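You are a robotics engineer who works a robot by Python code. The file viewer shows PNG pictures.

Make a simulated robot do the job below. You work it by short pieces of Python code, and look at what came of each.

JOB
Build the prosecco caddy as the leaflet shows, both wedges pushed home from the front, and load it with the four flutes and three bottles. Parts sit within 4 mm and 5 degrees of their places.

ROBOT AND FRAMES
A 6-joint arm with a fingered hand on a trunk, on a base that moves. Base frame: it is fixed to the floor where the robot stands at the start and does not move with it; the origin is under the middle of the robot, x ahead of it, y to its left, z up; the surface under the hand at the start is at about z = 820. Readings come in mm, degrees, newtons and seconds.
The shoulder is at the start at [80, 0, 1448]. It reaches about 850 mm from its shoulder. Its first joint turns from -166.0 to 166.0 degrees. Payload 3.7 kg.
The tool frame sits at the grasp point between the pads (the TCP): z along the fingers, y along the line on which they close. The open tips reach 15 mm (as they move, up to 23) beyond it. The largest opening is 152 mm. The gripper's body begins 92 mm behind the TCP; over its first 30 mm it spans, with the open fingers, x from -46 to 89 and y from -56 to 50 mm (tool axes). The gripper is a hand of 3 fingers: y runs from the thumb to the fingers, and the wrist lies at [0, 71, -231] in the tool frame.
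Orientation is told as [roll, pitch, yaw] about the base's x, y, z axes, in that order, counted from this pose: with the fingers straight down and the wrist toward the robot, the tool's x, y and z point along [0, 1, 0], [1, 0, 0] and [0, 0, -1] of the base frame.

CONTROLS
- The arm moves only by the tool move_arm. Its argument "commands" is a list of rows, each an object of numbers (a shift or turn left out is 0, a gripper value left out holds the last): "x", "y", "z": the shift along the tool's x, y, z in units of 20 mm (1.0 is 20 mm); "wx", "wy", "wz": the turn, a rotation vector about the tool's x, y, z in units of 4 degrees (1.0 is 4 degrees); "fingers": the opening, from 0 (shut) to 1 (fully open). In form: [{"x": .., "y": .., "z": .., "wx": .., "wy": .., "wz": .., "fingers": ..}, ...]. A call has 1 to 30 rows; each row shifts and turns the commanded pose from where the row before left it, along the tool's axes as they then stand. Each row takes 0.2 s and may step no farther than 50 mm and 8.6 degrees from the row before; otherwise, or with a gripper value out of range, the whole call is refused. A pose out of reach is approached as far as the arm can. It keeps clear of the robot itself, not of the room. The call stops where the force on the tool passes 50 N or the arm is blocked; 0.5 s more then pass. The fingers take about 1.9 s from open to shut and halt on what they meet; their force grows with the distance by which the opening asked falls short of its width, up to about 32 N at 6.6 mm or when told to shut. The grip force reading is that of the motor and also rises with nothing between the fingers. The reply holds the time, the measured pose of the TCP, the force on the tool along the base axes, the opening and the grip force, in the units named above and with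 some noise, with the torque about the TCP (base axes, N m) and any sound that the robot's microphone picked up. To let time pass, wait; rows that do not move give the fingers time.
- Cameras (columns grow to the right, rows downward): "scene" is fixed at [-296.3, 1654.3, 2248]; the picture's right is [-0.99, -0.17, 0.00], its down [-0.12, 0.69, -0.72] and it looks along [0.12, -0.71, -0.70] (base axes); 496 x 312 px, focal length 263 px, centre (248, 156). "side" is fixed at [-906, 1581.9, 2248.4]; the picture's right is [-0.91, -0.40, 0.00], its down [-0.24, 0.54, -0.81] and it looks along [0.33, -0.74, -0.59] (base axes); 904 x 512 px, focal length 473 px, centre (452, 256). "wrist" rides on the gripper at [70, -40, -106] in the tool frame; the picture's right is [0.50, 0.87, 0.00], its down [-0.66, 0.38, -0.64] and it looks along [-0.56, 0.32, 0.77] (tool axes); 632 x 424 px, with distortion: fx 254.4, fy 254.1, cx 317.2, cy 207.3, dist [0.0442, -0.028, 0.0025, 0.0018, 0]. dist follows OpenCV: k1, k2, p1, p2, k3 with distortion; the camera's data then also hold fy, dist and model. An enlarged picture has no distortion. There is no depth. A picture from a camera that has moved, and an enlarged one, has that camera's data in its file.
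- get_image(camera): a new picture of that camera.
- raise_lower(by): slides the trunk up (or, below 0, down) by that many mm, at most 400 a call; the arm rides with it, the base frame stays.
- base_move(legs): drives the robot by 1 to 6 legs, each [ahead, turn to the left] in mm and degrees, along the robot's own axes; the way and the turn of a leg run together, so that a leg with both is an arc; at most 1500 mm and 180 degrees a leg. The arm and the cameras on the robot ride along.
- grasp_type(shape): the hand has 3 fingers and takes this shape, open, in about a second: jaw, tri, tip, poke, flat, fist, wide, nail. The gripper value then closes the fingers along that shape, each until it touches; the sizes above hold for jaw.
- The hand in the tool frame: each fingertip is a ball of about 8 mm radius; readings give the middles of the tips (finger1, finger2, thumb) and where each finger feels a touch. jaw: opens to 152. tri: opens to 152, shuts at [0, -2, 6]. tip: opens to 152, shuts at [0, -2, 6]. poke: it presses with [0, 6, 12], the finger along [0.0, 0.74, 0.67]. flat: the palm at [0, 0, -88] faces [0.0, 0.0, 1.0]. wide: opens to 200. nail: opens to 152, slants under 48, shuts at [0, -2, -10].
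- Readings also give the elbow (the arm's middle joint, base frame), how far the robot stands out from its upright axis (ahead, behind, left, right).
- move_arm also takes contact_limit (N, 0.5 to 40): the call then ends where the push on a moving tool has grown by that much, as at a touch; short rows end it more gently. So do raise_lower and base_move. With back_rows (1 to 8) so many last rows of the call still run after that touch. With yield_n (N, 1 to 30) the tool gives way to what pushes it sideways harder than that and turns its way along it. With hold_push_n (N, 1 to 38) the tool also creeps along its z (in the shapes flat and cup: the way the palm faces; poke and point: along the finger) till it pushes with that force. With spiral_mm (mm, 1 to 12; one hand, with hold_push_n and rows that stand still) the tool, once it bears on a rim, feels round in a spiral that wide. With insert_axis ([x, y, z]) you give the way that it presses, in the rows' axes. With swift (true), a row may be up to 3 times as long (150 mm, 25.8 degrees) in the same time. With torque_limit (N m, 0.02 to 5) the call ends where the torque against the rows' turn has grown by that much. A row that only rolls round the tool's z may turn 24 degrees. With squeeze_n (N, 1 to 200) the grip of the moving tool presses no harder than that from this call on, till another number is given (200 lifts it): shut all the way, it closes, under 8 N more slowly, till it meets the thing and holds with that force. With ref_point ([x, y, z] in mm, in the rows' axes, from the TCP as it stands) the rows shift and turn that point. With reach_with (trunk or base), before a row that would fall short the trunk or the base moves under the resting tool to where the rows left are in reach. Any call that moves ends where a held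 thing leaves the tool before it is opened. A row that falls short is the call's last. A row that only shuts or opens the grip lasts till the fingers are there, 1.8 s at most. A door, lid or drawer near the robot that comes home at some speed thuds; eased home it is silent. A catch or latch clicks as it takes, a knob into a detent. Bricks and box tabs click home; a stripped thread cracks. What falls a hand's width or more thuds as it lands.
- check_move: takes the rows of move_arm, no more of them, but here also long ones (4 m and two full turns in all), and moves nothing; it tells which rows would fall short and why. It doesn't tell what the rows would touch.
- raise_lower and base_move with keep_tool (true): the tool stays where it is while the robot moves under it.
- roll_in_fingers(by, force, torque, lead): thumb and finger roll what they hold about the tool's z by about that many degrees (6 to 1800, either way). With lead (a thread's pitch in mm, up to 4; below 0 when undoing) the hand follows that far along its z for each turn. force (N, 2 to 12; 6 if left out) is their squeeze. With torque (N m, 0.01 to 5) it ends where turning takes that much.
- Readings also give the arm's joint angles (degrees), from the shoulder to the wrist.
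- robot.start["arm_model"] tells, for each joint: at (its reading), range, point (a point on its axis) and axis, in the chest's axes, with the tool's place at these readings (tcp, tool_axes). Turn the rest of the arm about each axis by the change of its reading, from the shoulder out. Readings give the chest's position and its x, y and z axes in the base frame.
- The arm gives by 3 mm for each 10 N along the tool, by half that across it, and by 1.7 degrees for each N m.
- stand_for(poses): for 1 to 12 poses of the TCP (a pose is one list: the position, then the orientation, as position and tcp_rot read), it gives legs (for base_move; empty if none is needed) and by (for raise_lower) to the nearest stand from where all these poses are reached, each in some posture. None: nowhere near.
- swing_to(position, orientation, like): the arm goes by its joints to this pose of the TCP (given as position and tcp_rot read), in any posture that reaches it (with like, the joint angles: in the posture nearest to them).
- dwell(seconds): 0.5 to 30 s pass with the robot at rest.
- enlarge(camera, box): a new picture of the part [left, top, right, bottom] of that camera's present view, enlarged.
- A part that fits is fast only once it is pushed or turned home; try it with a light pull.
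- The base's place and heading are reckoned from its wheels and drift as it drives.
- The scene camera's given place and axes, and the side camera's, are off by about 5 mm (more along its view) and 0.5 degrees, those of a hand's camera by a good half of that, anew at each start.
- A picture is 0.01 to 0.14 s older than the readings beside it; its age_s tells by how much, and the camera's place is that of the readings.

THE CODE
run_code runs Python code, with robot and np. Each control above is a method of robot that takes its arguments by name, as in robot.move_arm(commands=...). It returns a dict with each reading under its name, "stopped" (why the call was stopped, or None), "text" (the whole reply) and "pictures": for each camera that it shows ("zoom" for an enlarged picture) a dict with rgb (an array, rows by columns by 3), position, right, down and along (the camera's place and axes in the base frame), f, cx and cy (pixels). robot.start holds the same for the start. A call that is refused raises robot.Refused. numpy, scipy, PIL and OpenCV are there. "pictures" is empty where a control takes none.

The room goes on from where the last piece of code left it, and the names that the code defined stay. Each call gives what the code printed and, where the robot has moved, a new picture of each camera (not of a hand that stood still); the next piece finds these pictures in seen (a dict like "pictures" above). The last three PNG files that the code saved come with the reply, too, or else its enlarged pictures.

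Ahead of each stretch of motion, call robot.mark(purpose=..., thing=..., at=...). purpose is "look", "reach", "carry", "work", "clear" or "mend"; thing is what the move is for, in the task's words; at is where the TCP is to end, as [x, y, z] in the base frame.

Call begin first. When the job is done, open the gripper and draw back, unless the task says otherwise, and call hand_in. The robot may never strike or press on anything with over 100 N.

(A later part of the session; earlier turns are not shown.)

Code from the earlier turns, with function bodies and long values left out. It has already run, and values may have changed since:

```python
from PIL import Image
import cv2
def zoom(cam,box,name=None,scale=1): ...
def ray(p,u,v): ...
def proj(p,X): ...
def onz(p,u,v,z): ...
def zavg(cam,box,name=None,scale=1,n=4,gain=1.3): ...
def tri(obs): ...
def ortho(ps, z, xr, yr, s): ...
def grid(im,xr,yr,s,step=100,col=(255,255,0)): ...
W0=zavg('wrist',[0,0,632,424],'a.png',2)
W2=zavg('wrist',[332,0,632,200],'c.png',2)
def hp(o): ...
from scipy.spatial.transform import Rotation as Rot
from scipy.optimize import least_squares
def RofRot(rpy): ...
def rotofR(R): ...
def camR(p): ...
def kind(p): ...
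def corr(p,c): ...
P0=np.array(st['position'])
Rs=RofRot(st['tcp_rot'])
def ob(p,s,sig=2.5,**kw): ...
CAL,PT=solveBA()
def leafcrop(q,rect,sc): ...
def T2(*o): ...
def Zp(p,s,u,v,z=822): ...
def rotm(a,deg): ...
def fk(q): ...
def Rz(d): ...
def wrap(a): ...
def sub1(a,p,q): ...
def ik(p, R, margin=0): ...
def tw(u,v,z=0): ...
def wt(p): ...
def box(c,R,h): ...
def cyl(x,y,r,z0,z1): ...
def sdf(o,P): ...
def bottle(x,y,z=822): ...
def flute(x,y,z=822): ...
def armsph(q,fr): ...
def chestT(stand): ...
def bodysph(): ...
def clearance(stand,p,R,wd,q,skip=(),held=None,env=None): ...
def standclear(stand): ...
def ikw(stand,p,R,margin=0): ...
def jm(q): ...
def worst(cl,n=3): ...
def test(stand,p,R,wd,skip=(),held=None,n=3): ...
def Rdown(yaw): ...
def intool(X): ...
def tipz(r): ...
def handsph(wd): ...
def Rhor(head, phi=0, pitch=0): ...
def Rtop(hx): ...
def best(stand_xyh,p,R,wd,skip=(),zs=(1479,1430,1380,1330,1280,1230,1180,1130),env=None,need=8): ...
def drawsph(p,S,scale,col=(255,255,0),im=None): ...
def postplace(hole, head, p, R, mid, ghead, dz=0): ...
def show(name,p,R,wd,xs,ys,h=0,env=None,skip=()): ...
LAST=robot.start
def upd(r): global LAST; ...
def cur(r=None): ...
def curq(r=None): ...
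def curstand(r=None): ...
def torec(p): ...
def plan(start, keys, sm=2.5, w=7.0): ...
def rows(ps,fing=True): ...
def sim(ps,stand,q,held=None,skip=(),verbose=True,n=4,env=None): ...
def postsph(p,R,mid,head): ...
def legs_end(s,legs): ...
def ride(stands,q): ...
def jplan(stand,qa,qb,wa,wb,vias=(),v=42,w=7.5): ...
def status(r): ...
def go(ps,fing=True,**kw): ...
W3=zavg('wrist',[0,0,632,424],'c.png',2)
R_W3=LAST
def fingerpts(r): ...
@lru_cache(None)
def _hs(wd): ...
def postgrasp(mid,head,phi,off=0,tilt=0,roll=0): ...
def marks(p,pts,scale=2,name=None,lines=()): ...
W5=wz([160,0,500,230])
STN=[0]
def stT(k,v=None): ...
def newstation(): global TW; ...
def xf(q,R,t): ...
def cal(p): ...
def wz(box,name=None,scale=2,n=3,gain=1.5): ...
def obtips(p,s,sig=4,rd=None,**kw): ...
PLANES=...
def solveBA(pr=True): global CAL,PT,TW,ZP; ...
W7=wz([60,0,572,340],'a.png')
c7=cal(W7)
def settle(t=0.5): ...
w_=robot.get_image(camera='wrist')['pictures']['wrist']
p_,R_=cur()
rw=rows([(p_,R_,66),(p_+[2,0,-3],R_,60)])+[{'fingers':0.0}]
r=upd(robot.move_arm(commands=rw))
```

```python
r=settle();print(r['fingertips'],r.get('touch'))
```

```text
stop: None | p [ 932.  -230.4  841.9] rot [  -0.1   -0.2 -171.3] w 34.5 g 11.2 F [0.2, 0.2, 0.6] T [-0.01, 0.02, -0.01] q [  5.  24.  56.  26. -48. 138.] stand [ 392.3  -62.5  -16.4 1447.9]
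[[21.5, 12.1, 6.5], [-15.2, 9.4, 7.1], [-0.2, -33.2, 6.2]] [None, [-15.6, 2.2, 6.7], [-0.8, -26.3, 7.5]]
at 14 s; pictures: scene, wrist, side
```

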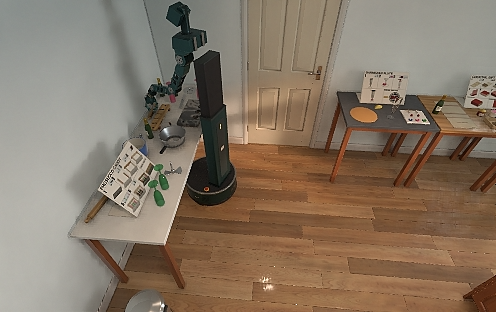

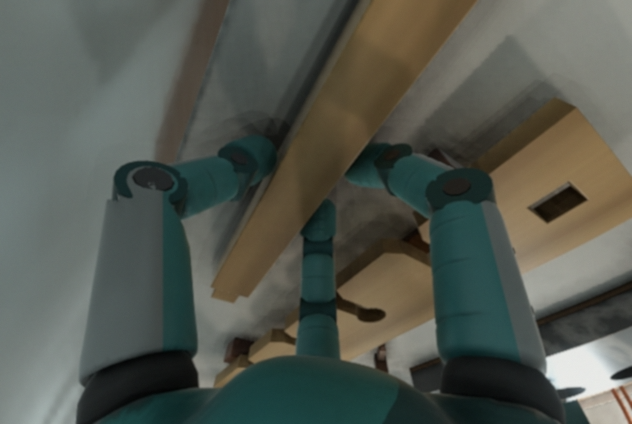

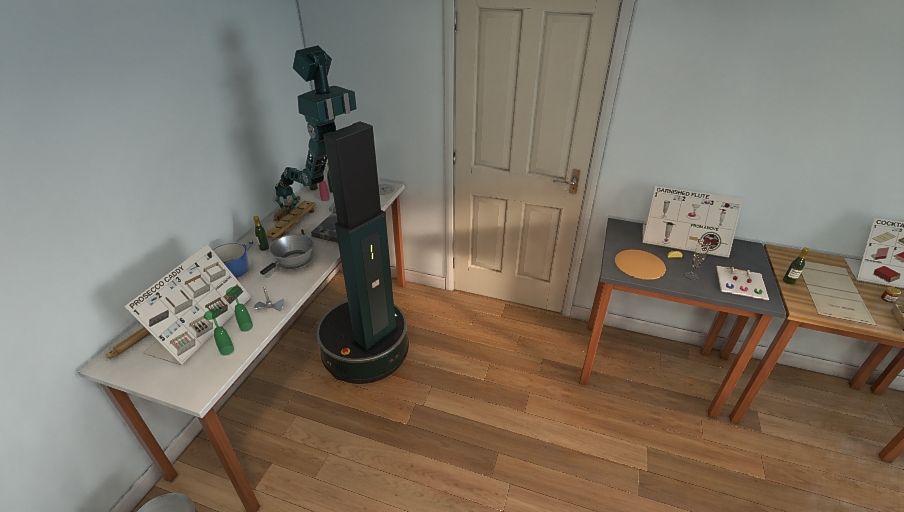

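```python
for i in range(2):
    r=settle();print(r['fingertips'],r.get('touch'))
```

```text
stop: None | p [ 932.1 -230.5  841.4] rot [   0.    -0.3 -171.4] w 34.8 g 31.6 F [-0.4, -0.2, -0.6] T [0.01, 0.03, 0.01] q [  5.  24.  56.  26. -48. 138.] stand [ 392.6  -62.6  -16.4 1447.9]
[[5.6, 2.7, -0.6], [-6.0, 2.9, 2.3], [-0.5, -35.1, 5.4]] [[4.1, -1.6, 4.1], [-4.1, -1.5, 6.1], [-0.3, -31.3, 6.0]]
stop: None | p [ 932.2 -230.5  841.4] rot [   0.    -0.3 -171.4] w 34.7 g 31.9 F [-1.0, 0.1, -0.1] T [0.01, 0.01, 0.0] q [  5.  24.  56.  26. -48. 138.] stand [ 392.6  -62.6  -16.4 1447.9]
[[5.6, 2.7, -0.6], [-5.0, 3.2, 1.6], [-0.5, -35.1, 5.4]] [[3.8, -1.1, 4.5], [-4.1, -0.8, 6.5], [-0.5, -30.4, 5.3]]
at 15 s; pictures: scene, wrist, side
```

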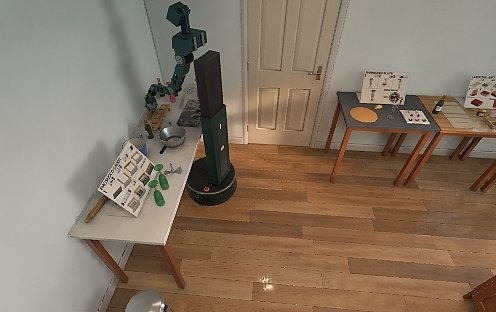

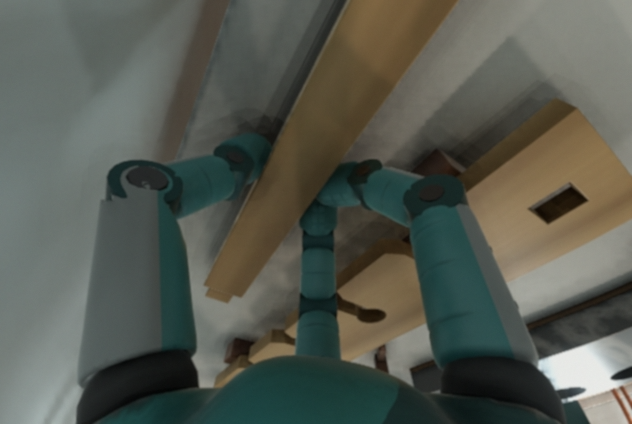

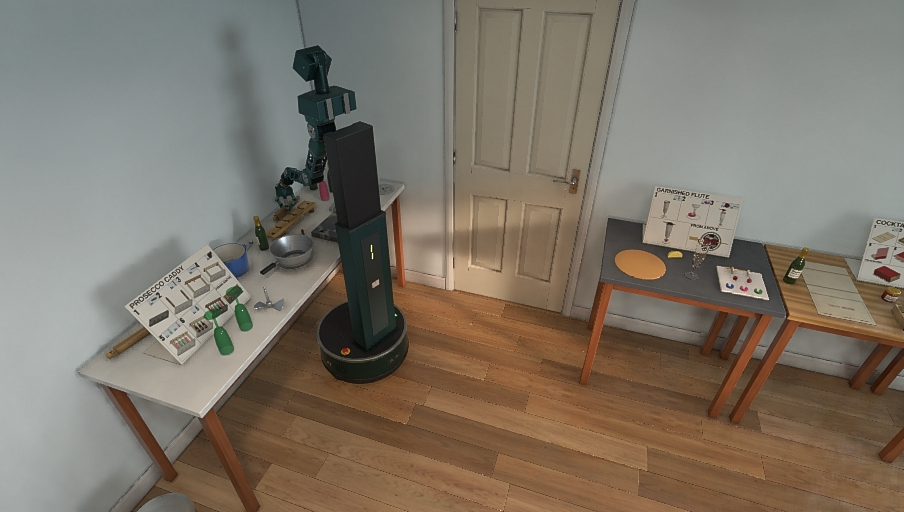

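```python
def heldpost(y=-16,z=6): return np.array([(s,y,z,17 if abs(s)<106 else 12) for s in (-120,-95,-70,-45,-20,5,30,55,80,100,120,135)],float)
hL=PT['hL'].copy();hR=PT['hR'].copy();print(hL,hR,np.degrees(np.arctan2(*(hR-hL)[:2][::1]*[1,-1])),np.linalg.norm(hR-hL))
CH=3.47
SA_=curstand();legsB=[[-345,10]];SB=legs_end(SA_,legsB);print(np.round(SB[-1]))
Ri=Rhor(CH);pi_=hL+[0,0,106.5]-Ri@[0,-16,6]
ph=pi_+[0,0,24+45]
qB=[q for q in ikw(SB[-1],ph,Ri) if abs(q[0])<100];print(qB);qB=min(qB,key=lambda q:abs(q[3]-90))
pA,RA=ride([SA_],qB)[0];print(pA,rotofR(RA))
p_,R_=cur()
p1=p_+[-25,0,70];q1=min(ikw(SA_,p1,R_),key=lambda q:np.abs(q-curq()).max())
for via in ([],[(q1+qB)/2+[0,6,8,0,0,0]]):
    keys=[(p_+[-4,0,25],R_,30,15),(p1,R_,30,30)]+jplan(SA_,q1,qB,30,30,vias=via)
    ps=plan((p_,R_,30),keys,sm=2.5)
    o=sim(ps,SA_,curq(),held=heldpost(),skip=(('table','held'),),n=6)
    print(np.round([min((heldpost()[:,:3]@R.T+p)[:,2]) for p,R,_ in ps]))
o2=sim([(p,R,30) for p,R in ride(SB,qB)],SB,qB,held=heldpost())
```

```text
[590.03 -90.85 852.56] [ 610.26 -425.86  852.53] 3.4557495595539924 335.61860623589064
[  55.    5.   -6. 1448.]
[array([ 33.54,   1.1 ,  79.07,  91.13, -83.5 ,  -9.9 ])]
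[ 895.21 -265.63 1028.16] [ 90.    -0.   -96.54]
  rows 25 max step 9 jm 29 min|q5| 48 q0 [  5.  24.  56.  26. -48. 138.] q1 [ 34.   1.  79.  91. -83. -10.]
   [('rail/held', -26, 15), ('table/fing', 5, 0), ('wall/held', 5, 15), ('wall/fing', 14, 0), ('rail/fing', 15, 12), ('wall/hand', 22, 0)]
[835. 838. 846. 862. 883. 895. 894. 885. 877. 869. 861. 854. 847. 842. 838. 836. 836. 838. 842. 849. 858. 868. 882. 895. 905. 908.]
  rows 24 max step 9 jm 28 min|q5| 48 q0 [  5.  24.  56.  26. -48. 138.] q1 [ 34.   1.  79.  91. -83. -10.]
   [('wall/held', -18, 14), ('table/fing', 5, 0), ('rail/held', 9, 16), ('wall/fing', 14, 0), ('rail/fing', 21, 0), ('wall/hand', 22, 0)]
[835. 838. 847. 865. 886. 900. 904. 902. 899. 895. 891. 887. 883. 879. 876. 874. 873. 873. 875. 879. 884. 892. 900. 906. 908.]
  rows 8 max step 0 jm 32 min|q5| 83 q0 [ 34.   1.  79.  91. -83. -10.] q1 [ 34.   1.  79.  91. -83. -10.]
   [('plate/held', 44, 7), ('rail/held', 44, 0), ('column/arm', 69, 2), ('table/held', 74, 0)]
at 15 s; pictures: none, as the robot has not moved
```

```python
def sl(Ra,Rb,t): return Ra@Rot.from_rotvec(t*Rot.from_matrix(Ra.T@Rb).as_rotvec()).as_matrix()
keys=[(p_+[-3,0,25],R_,30,15),(p_+[-30,0,95],R_,30,32),([872,-248,1008],sl(R_,RA,0.45),30,40),(pA,RA,30,40)]
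ps=plan((p_,R_,30),keys,sm=2.5)
o=sim(ps,SA_,curq(),held=heldpost(),skip=(('table','held'),),n=7)
print(np.round([min((heldpost()[:,:3]@R.T+p)[:,2]) for p,R,_ in ps]))
print(robot.check_move(commands=rows(ps,False))['text'])
```

```text
rows 23 max step 13 jm 26 min|q5| 48 q0 [  5.  24.  56.  26. -48. 138.] q1 [ 34.   1.  79.  91. -83. -10.]
   [('table/fing', 5, 0), ('wall/fing', 14, 0), ('rail/fing', 21, 0), ('wall/hand', 22, 0), ('rail/held', 42, 3), ('wall/held', 48, 0), ('column/arm', 66, 16)]
[835. 838. 846. 864. 890. 914. 928. 931. 932. 932. 932. 932. 933. 931. 926. 921. 916. 912. 909. 908. 907. 907. 908. 908.]
every row is in reach
fingertips at the last pose, as now bent (base frame): [[881.0, -265.0, 1033.0], [884.0, -265.0, 1022.0], [892.0, -228.0, 1027.0]]
at 15 s; pictures: scene, wrist, side
```

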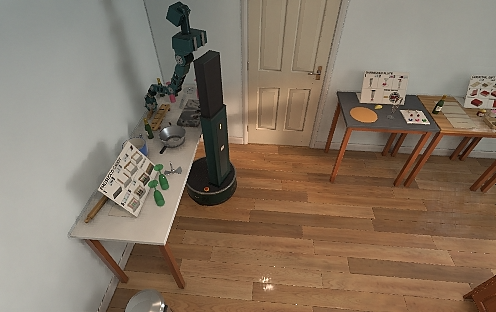

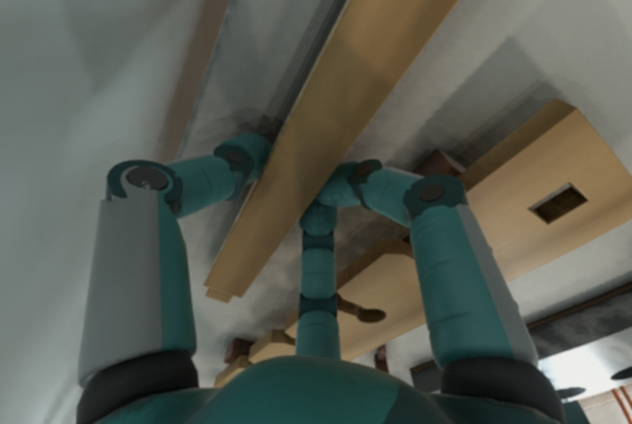

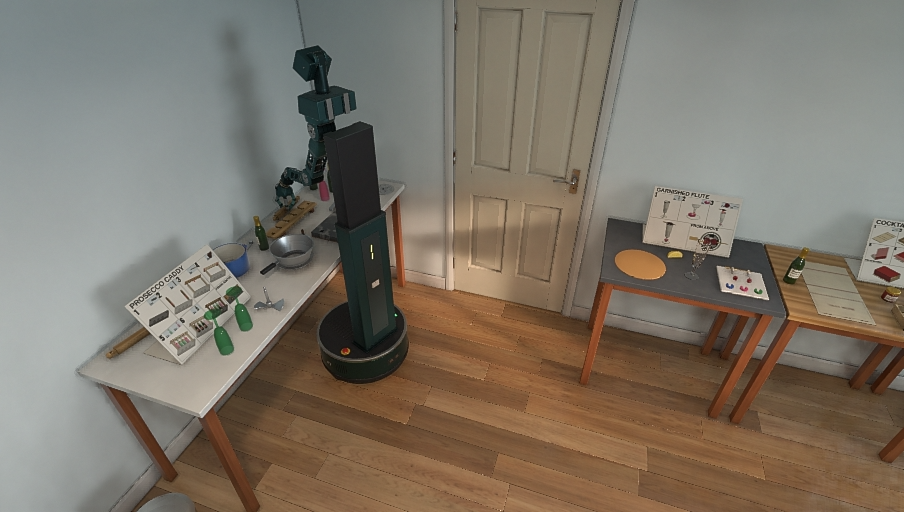

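```python
robot.mark(purpose='carry',thing='first post',at=torec(pA))
r=go(ps,fing=False);print(r['fingertips'],r.get('touch'))
W9=wz([60,0,572,340],'a.png')
```

```text
stop: None | p [ 895.8 -264.3 1025. ] rot [ 90.2   0.  -96.5] w 34.4 g 31.7 F [-0.5, -0.5, -1.2] T [0.01, 0.02, 0.01] q [ 34.   1.  78.  91. -84. -11.] stand [ 392.7  -62.6  -16.4 1447.9]
  err [ 0.6  1.4 -3.2] [-0.  -0.2 -0. ]
[[5.6, 2.7, -0.6], [-5.0, 3.2, 1.6], [-0.5, -35.1, 5.4]] [[3.2, -0.4, 3.5], [-3.4, -1.1, 5.6], [0.1, -31.0, 5.8]]
at 20 s; pictures: scene, wrist, side, a.png
```

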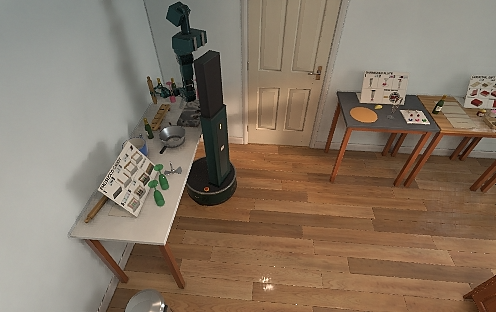

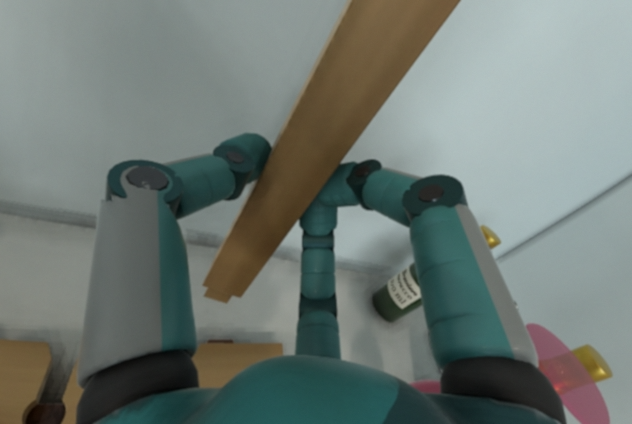

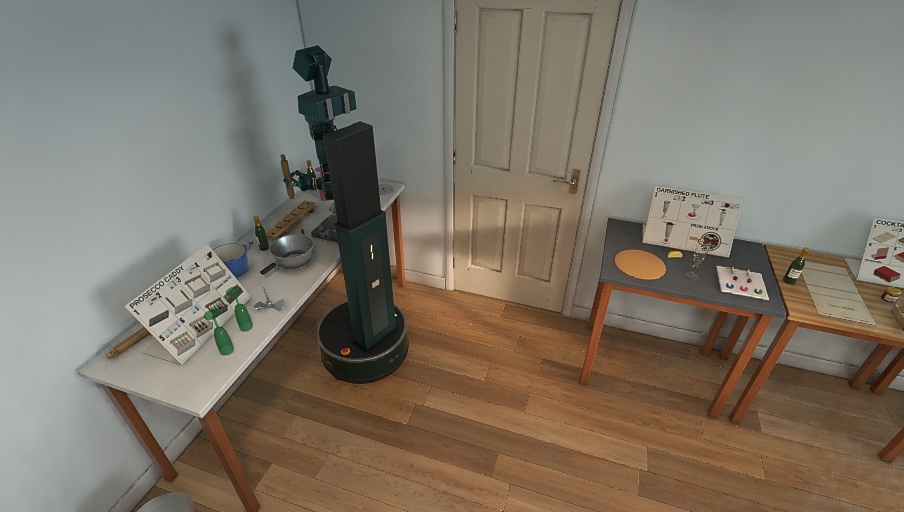

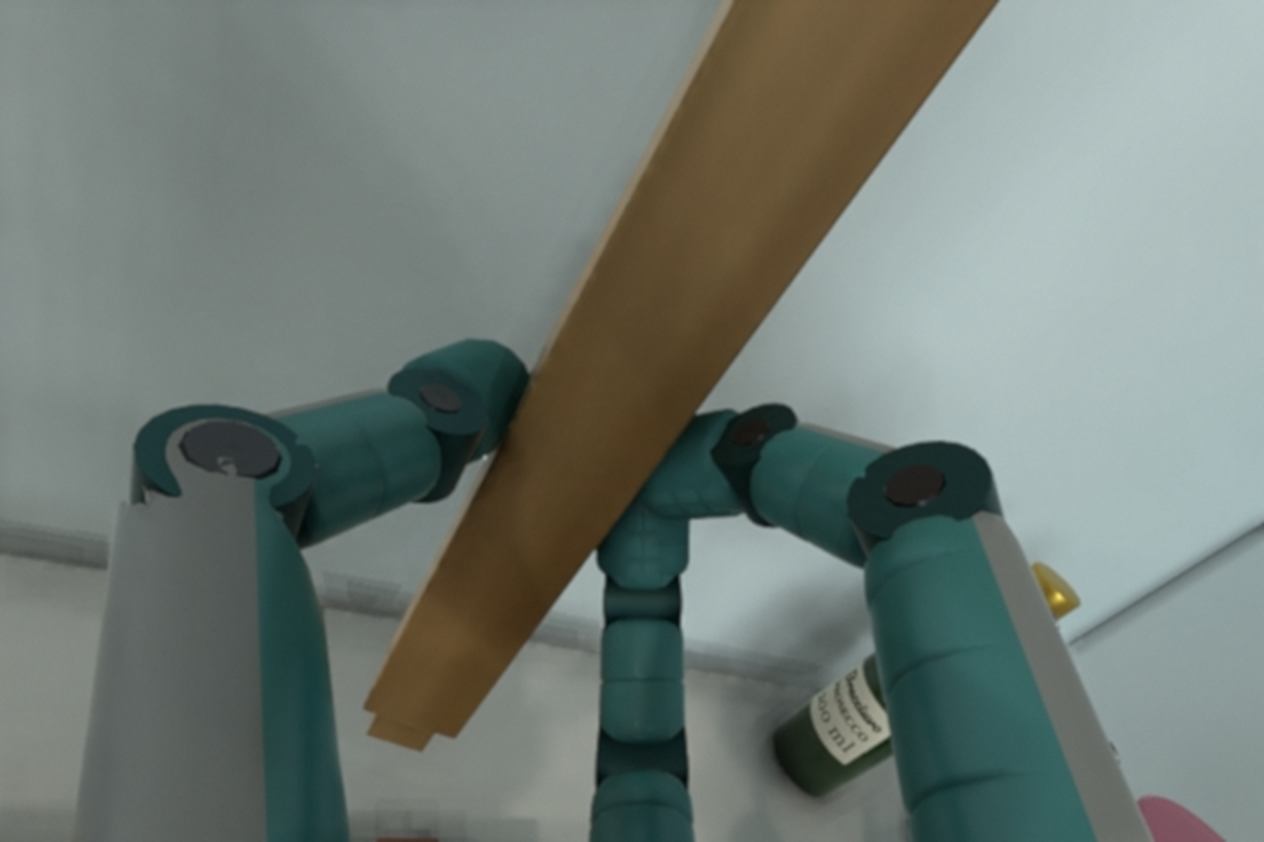

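```python
SB=legs_end(curstand(),legsB);o2=sim([(p,R,30) for p,R in ride(SB,curq())],SB,curq(),held=heldpost())
robot.mark(purpose='carry',thing='first post',at=torec(ride(SB,curq())[-1][0]))
r=upd(robot.base_move(legs=legsB));r=settle();newstation()
W10=wz([100,150,400,380]);marks(W10,PT,2,'a.png')
G5=zavg('side',[285,160,365,245],'b.png',2,n=3);H5=zavg('scene',[160,70,215,130],'c.png',3,n=3)
```

```text
rows 8 max step 0 jm 32 min|q5| 83 q0 [ 33.   1.  79.  91. -83. -11.] q1 [ 33.   1.  79.  91. -83. -11.]
   [('plate/held', 42, 7), ('rail/held', 42, 0), ('column/arm', 69, 1), ('table/held', 72, 0)]
stop: None | p [ 581.1 -102.5 1026.3] rot [ 89.9  -0.  -85.9] w 34.4 g 32.4 F [0.2, -0.8, -1.7] T [-0.03, 0.01, 0.01] q [ 34.   1.  79.  91. -83. -10.] stand [  48.9    4.    -5.7 1448.8]
at 23 s; pictures: scene, wrist, side, a.png, b.png, c.png
```

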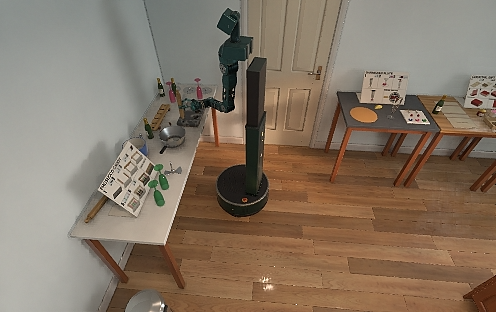

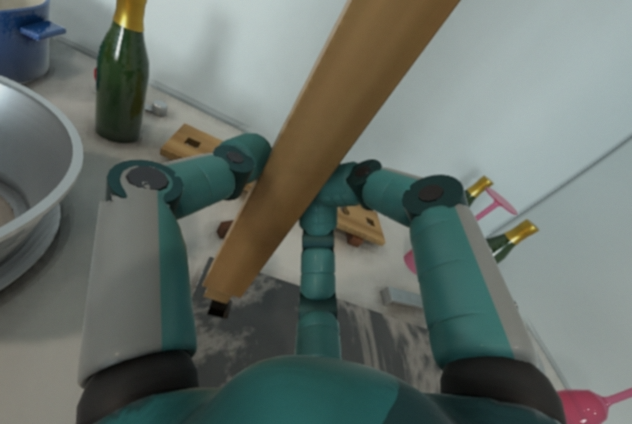

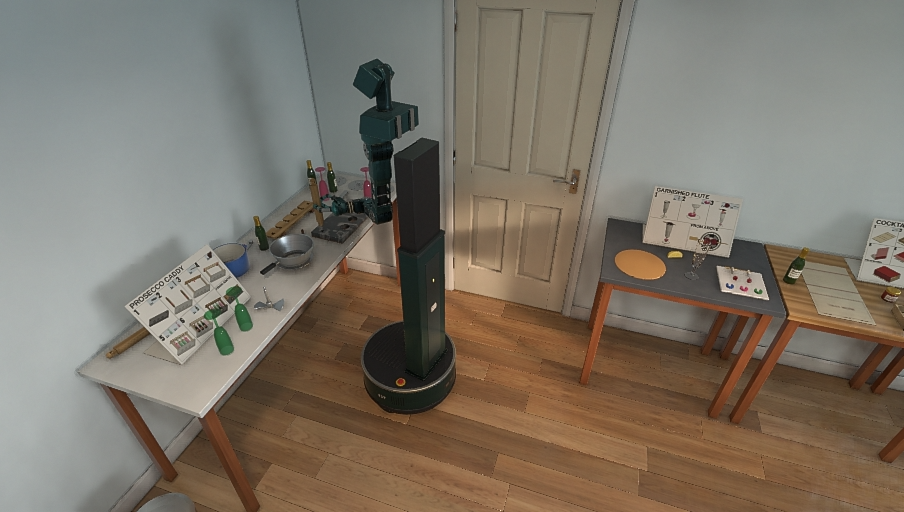

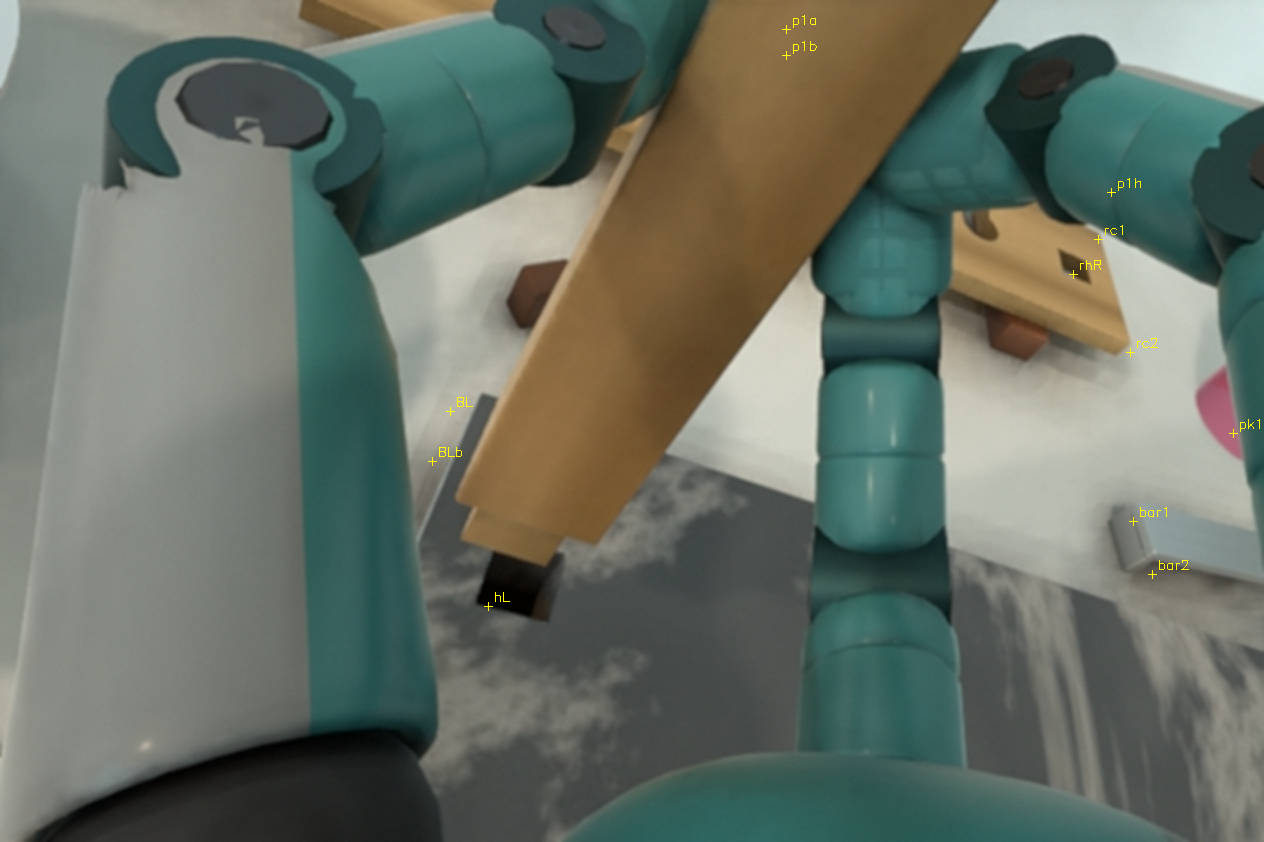

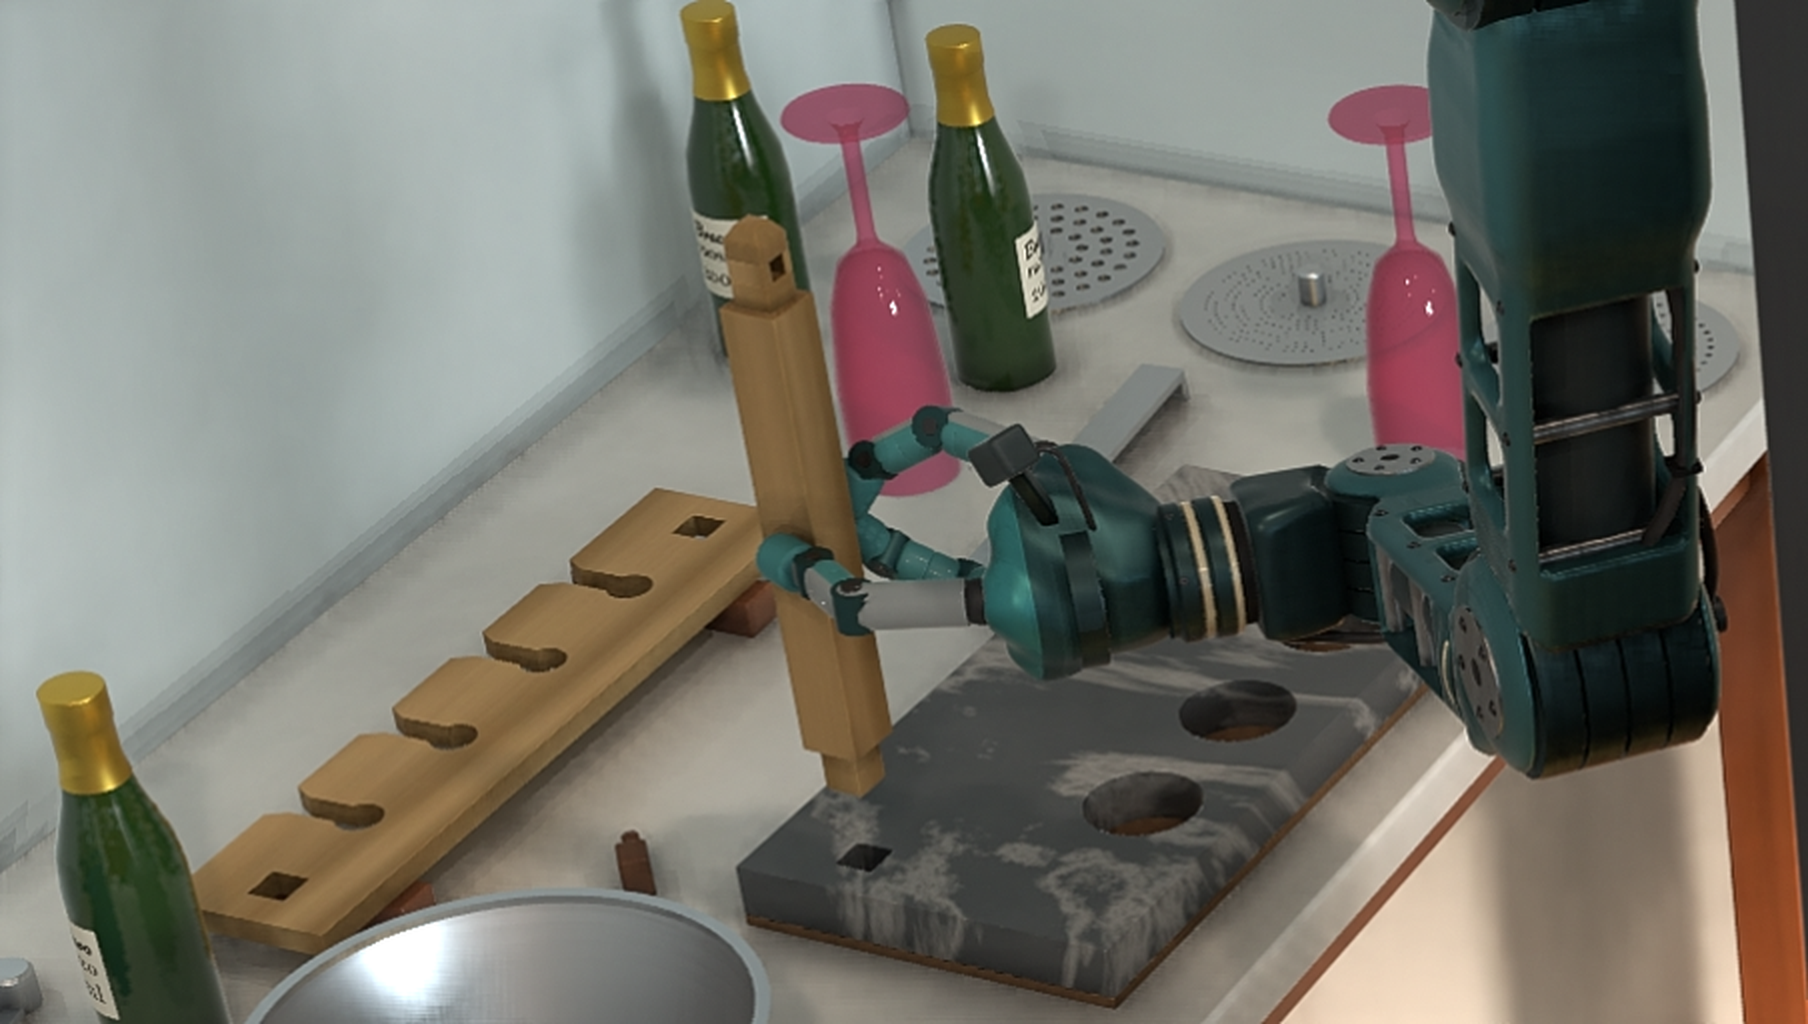

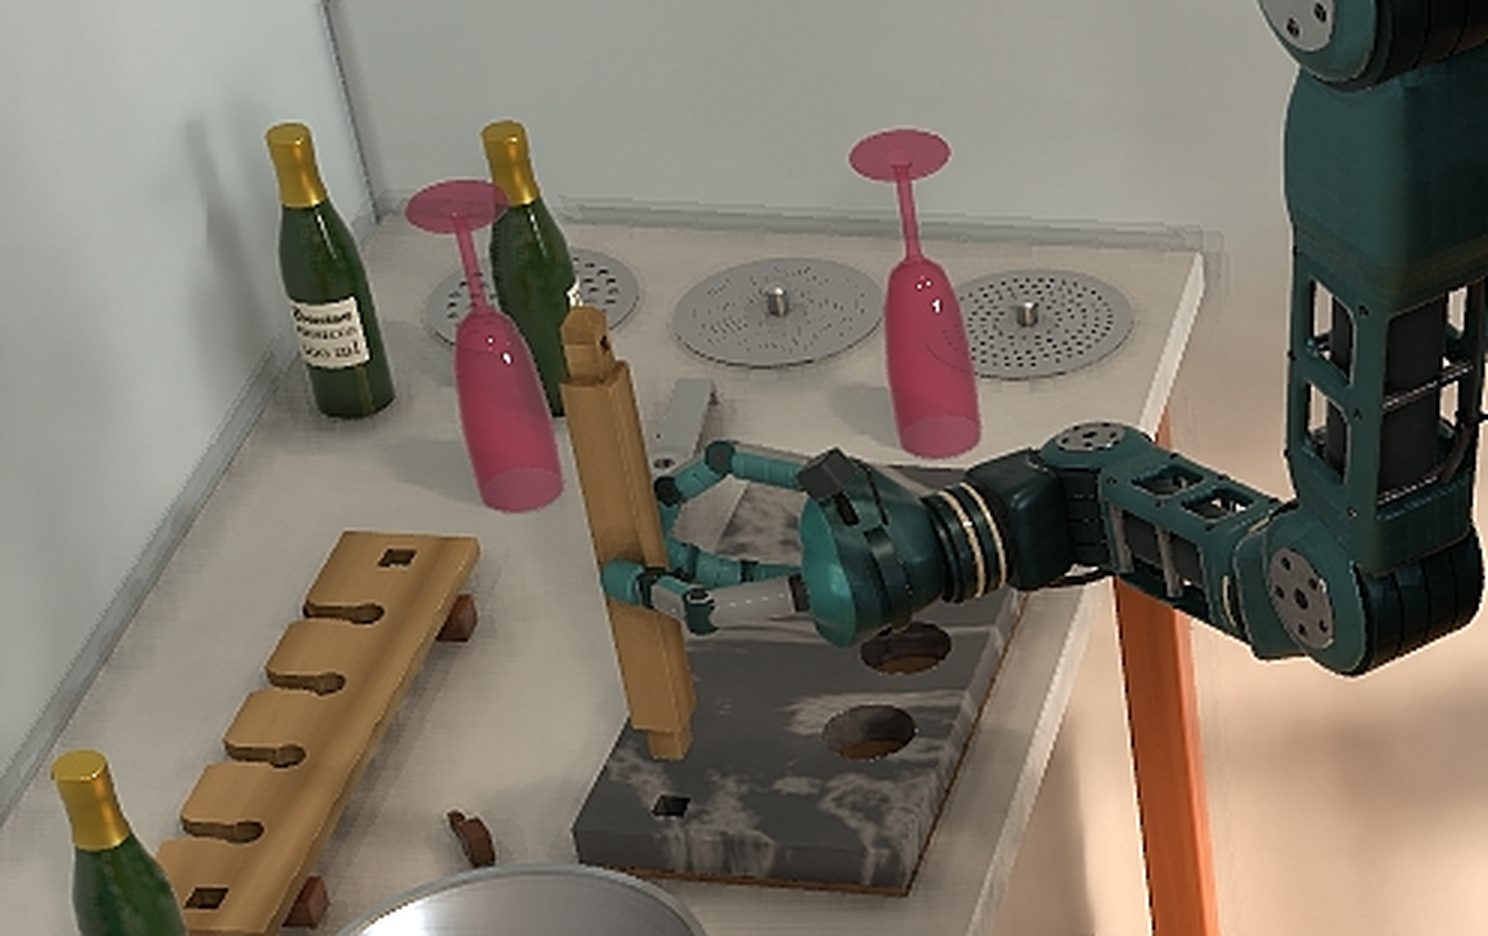

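```python
def panel(ps,name,H=800):
    ims=[]
    for p in ps:
        s=H/p['rgb'].shape[0];ims.append(cv2.resize(p['rgb'],None,fx=s,fy=s,interpolation=cv2.INTER_CUBIC))
    Image.fromarray(np.hstack(ims)).save(name)
def crop(p,X,half,size=600):
    # sub-picture round world point X, 'half' mm wide, resampled to size px; returns a picture dict
    c=cal(p);uv=proj(c,X);z=(np.asarray(X)-c['position'])@c['along'];s=size/(2*half*p['f']/z)
    M=np.array([[s,0,size/2-s*uv[0]+(s-1)/2],[0,s,size/2-s*uv[1]+(s-1)/2]])
    q=dict(p);q['rgb']=cv2.warpAffine(p['rgb'],M,(size,size),flags=cv2.INTER_CUBIC);q['f']=p['f']*s;q['cx']=size/2+s*(p['cx']-uv[0]);q['cy']=size/2+s*(p['cy']-uv[1]);return q
def look(cam,X,half,size=600,n=4,gain=1.5):
    p=robot.get_image(camera=cam)['pictures'][cam];p['st']=STN[0];c=cal(p);X=np.asarray(X,float)
    d=X-c['position'];z=d@c['along'];x,y=d@c['right']/z,d@c['down']/z
    if cam=='wrist':
        k1,k2,p1,p2,_=p['dist'];r2=x*x+y*y;g=1+k1*r2+k2*r2*r2;x,y=x*g+2*p1*x*y+p2*(r2+2*x*x),y*g+p1*(r2+2*y*y)+2*p2*x*y
    u,v=p['cx']+p['f']*x,p['cy']+p['f']*y;h=max(half*p['f']/z*1.05,12);Hh,Ww=p['rgb'].shape[:2]
    q=zavg(cam,[float(max(0,u-h)),float(max(0,v-h)),float(min(Ww,u+h)),float(min(Hh,v+h))],None,1,n,gain);q['st']=STN[0];q['rd']=LAST
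    return crop(q,X,half,size)
def ticks(im,step=100):
    im=im.copy()
    for x in range(0,im.shape[1],step):
        for y in range(0,im.shape[0],step): cv2.drawMarker(im,(x,y),(0,255,255),cv2.MARKER_CROSS,5,1)
    return im
def row(ps,name): Image.fromarray(np.hstack([p if isinstance(p,np.ndarray) else p['rgb'] for p in ps])).save(name)
Wa=look('wrist',[598,-100,875],26,1000,gain=1.8);row([Wa],'a.png')
Ga=look('side',[588,-93,885],45,900);Ha=look('scene',[588,-93,885],45,900);row([Ga,Ha],'b.png')
Gb=look('side',[582,-90,1140],35,900);Hb=look('scene',[582,-90,1140],35,900);row([Gb,Hb],'c.png')
```

```text
at 23 s; pictures: a.png, b.png, c.png
```

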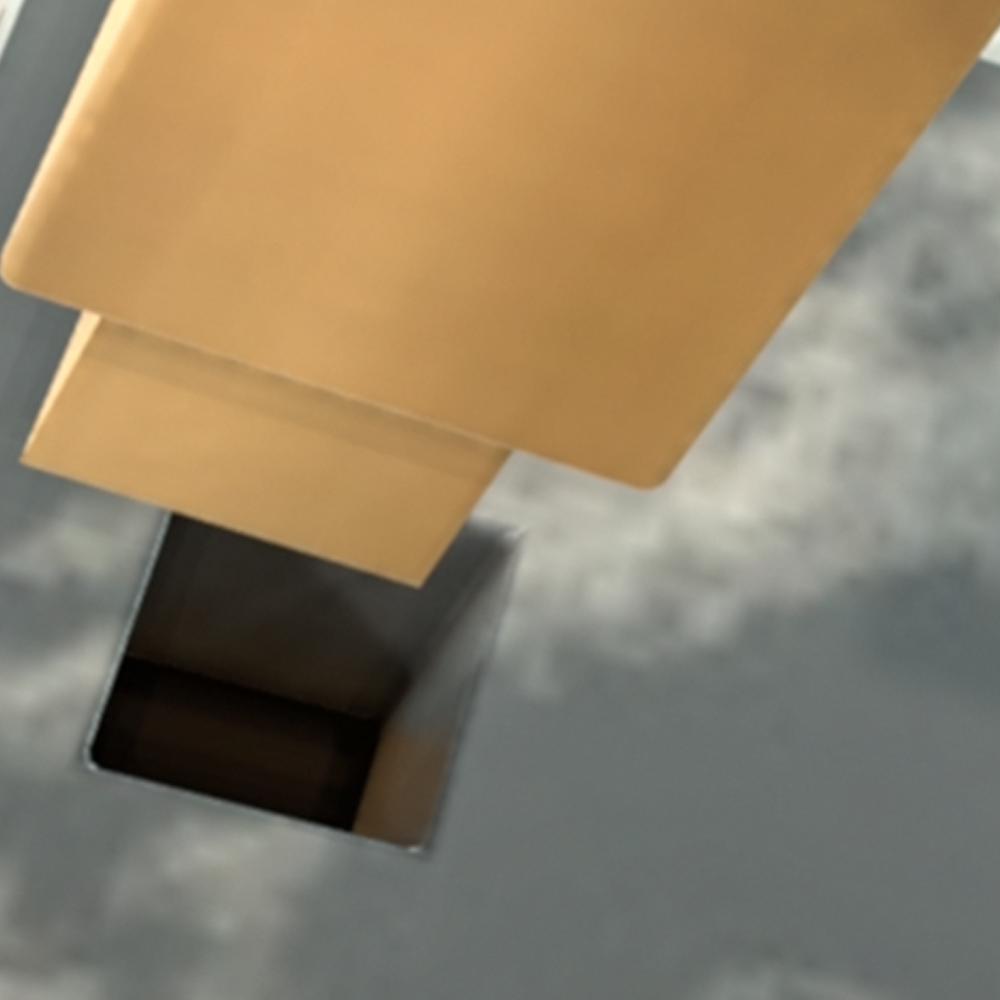

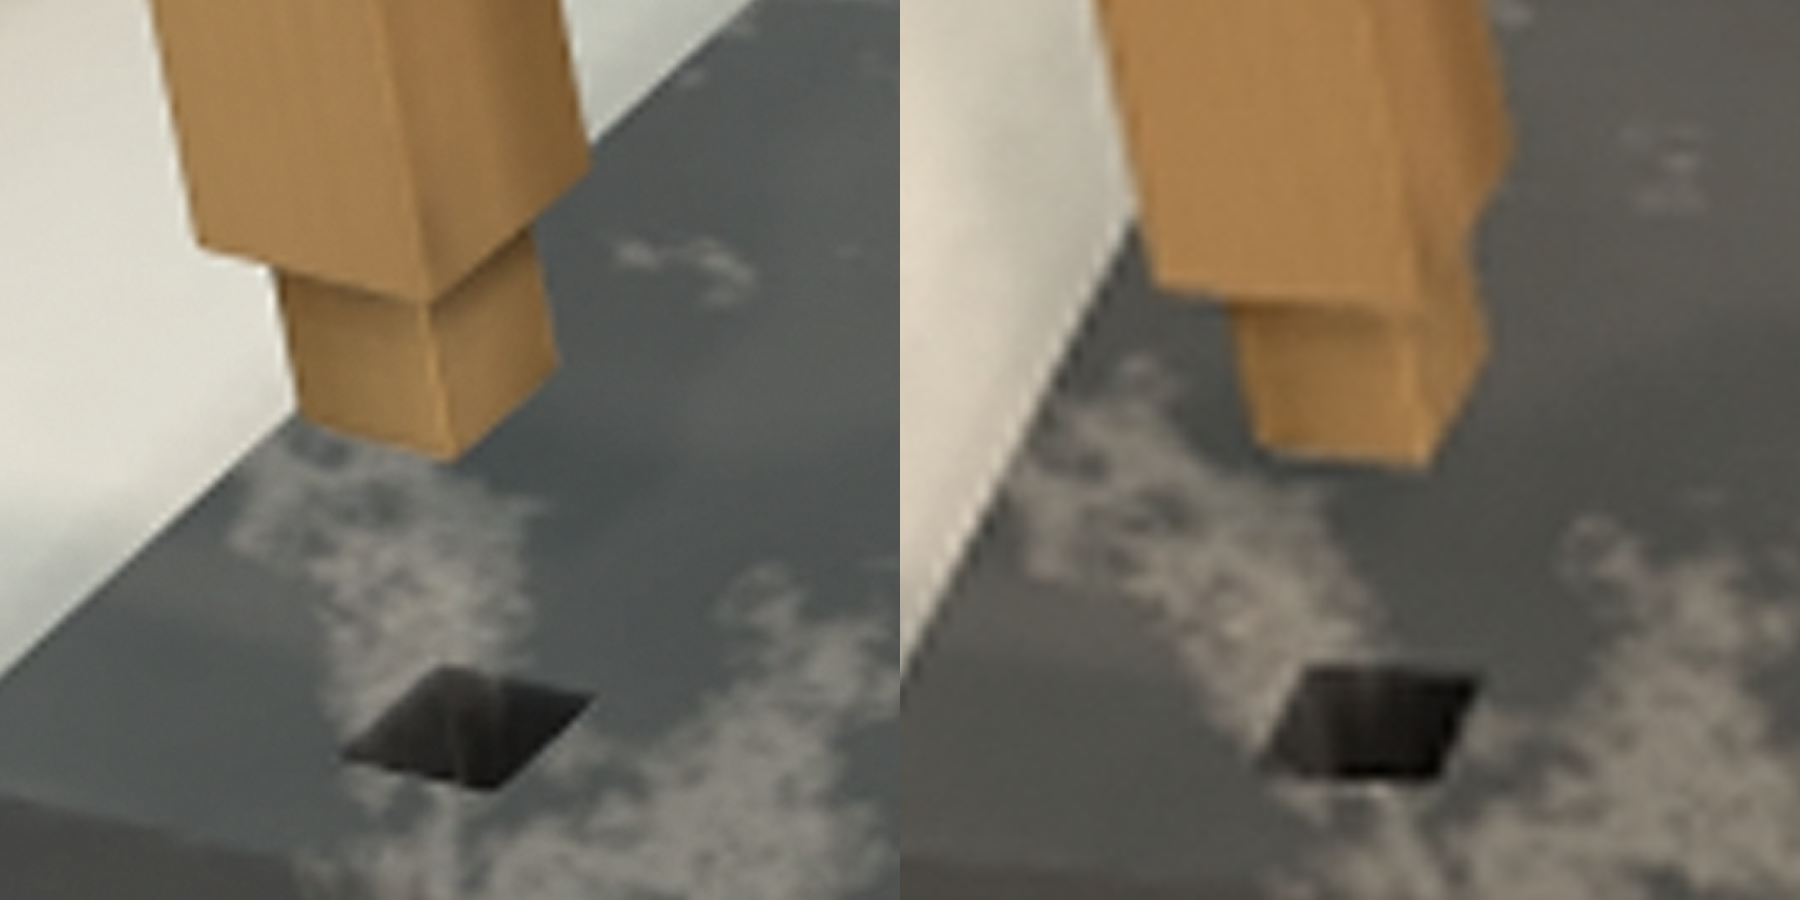

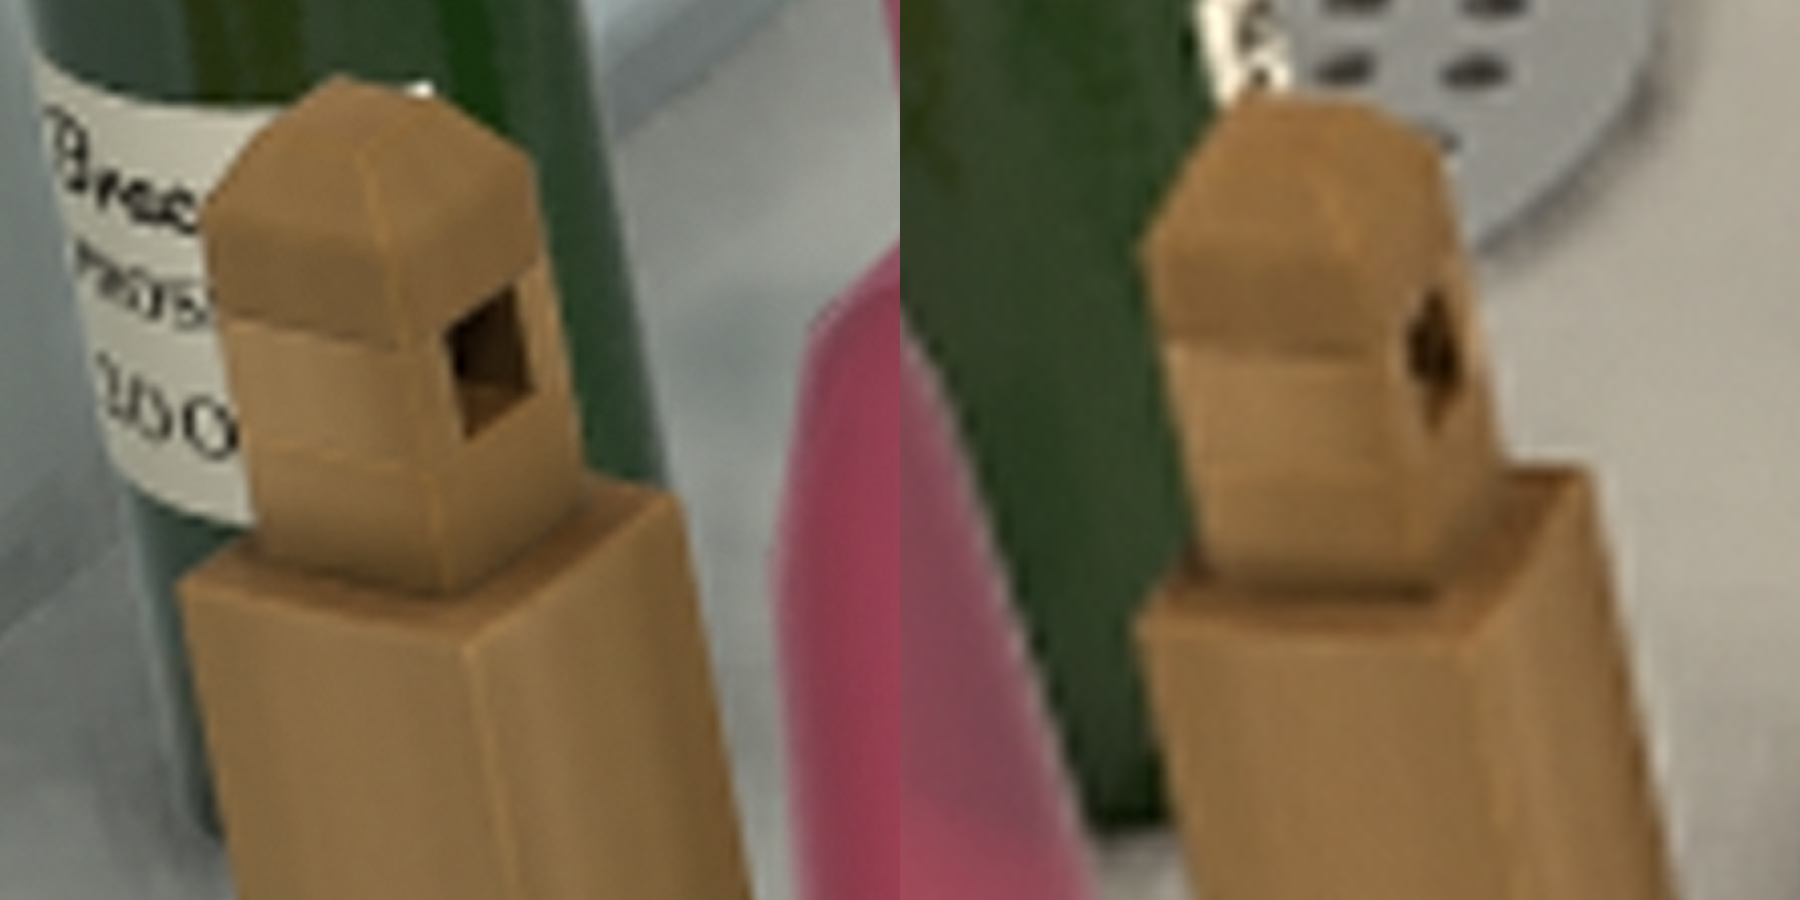

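```python
ob(W10,2,3,BL=(481,394),rhR=(1075,266))
ob(Wa,1,5,hLFL=(84,768),hLFR=(428,857),hLBR=(524,532))
ob(Ga,1,4,hLBL=(339,754),hLFL=(497,792),hLFR=(600,694),hLBR=(443,662))
ob(Ha,1,5,hLBL=(355,771),hLFL=(543,784),hLFR=(584,674),hLBR=(408,663))
ob(W2,2,3,hLFR=(1036,204),hLFL=(1182,58),hLBL=(1253,131),hLBR=(1102,265))
PLANES['plate']+=['hLBL','hLFL','hLFR','hLBR']
solveBA()
hc=np.array([PT[k] for k in ('hLBL','hLFL','hLFR','hLBR')]);print(hc,hc.mean(0),np.linalg.norm(hc-np.roll(hc,1,0),axis=1))
SG={'BL':(1,1),'FL':(-1,1),'FR':(-1,-1),'BR':(1,-1)}
def fitpost(obs,x0,dims=None,prior=None):
    # obs: (pic,level,corner,u,v,sigma); level s=lower shoulder,t=tenon end,u=upper shoulder
    def model(x,lv,c):
        b,t,lt,L=x[6:10] if dims is None else dims
        h,z={'s':(b,0),'t':(t,-lt),'u':(b,L)}[lv]
        return x[:3]+Rot.from_rotvec(np.radians(x[3:6])).as_matrix()@[SG[c][0]*h,SG[c][1]*h,z]
    cs={id(o[0]):cal(o[0]) for o in obs}
    def res(x): return np.concatenate([(proj(cs[id(p)],model(x,lv,c))-[u,v])/s for p,lv,c,u,v,s in obs])
    s=least_squares(res,np.array(x0 if dims else list(x0)+[13,9,22,212],float),loss='soft_l1');print('res',np.round(s.fun,1));return s.x
obs=[(Ga,'s','BL',198,243,4),(Ga,'s','FL',428,301,4),(Ga,'s','FR',592,167,4),(Ga,'t','BL',299,420,4),(Ga,'t','FL',454,463,4),(Ga,'t','FR',559,373,4),
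(Ha,'s','BL',256,286,5),(Ha,'s','FL',520,310,6),(Ha,'s','FR',616,150,6),(Ha,'t','BL',359,452,5),(Ha,'t','FL',527,470,5),(Ha,'t','FR',593,350,6),
(Gb,'u','BL',178,585,5),(Gb,'u','FL',468,645,5),(Gb,'u','FR',676,492,5),(Hb,'u','BL',235,622,6),(Hb,'u','FL',570,645,8),(Hb,'u','FR',690,466,6),
(Wa,'s','FL',4,288,6),(Wa,'s','FR',657,493,5),(Wa,'t','FL',24,462,4),(Wa,'t','FR',421,588,4)]
x=fitpost(obs,[585,-92,920,0,0,3.5]);print(x)
p_,R_=cur();Rp=Rot.from_rotvec(np.radians(x[3:6])).as_matrix();print('shoulder in tool',R_.T@(x[:3]-p_),'\n',R_.T@Rp)
```

```text
BLb scene  [0.53 2.53]
tip 1 side [-3.23  0.64]
cost 32.7 377 {'plate': np.float64(852.3998363882923), 'table': np.float64(822.3734527564089), 'rail': np.float64(852.3766759198386)} 
 {'side': array([-1.8 , -2.48,  0.16, -0.27,  0.21,  0.  ]), 'scene': array([ 0.95, -2.23, -6.25, -0.05, -0.13, -0.17]), 'wrist': array([-0.86,  1.11,  1.67, -0.15,  0.  , -0.18])} 
 {0: array([0., 0., 0.]), 1: array([11.15, -4.69,  0.26]), 2: array([ 2.72, -0.3 ,  0.09])}
[[ 599.62  -81.15  852.45]
 [ 580.99  -82.38  852.38]
 [ 582.22 -100.92  852.4 ]
 [ 600.95  -99.95  852.25]] [590.94 -91.1  852.37] [18.85 18.67 18.58 18.76]
res [-0.4  0.8  0.2  0.5 -0.3  0.2  0.5  0.4 -0.4 -0.9 -0.2 -0.8 -0.1  0.   0.5  0.2 -0.6  0.1 -0.5 -1.2  0.7 -1.5 -0.7  1.2 -0.7 -0.8  0.1  0.   0.5  0.3 -0.1
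 -0.2  0.3  0.5  0.1  0.2  0.2 -1.9  0.  -0.4  0.1  0.9 -0.3  0.8]
[578.14 -80.18 923.42   0.19  -0.05   1.29  13.61   8.93  22.02 214.24]
shoulder in tool [-102.87  -16.73    6.56] 
 [[ 0.    0.    1.  ]
 [ 0.04 -1.    0.  ]
 [ 1.    0.04 -0.  ]]
at 23 s; pictures: none, as the robot has not moved
```

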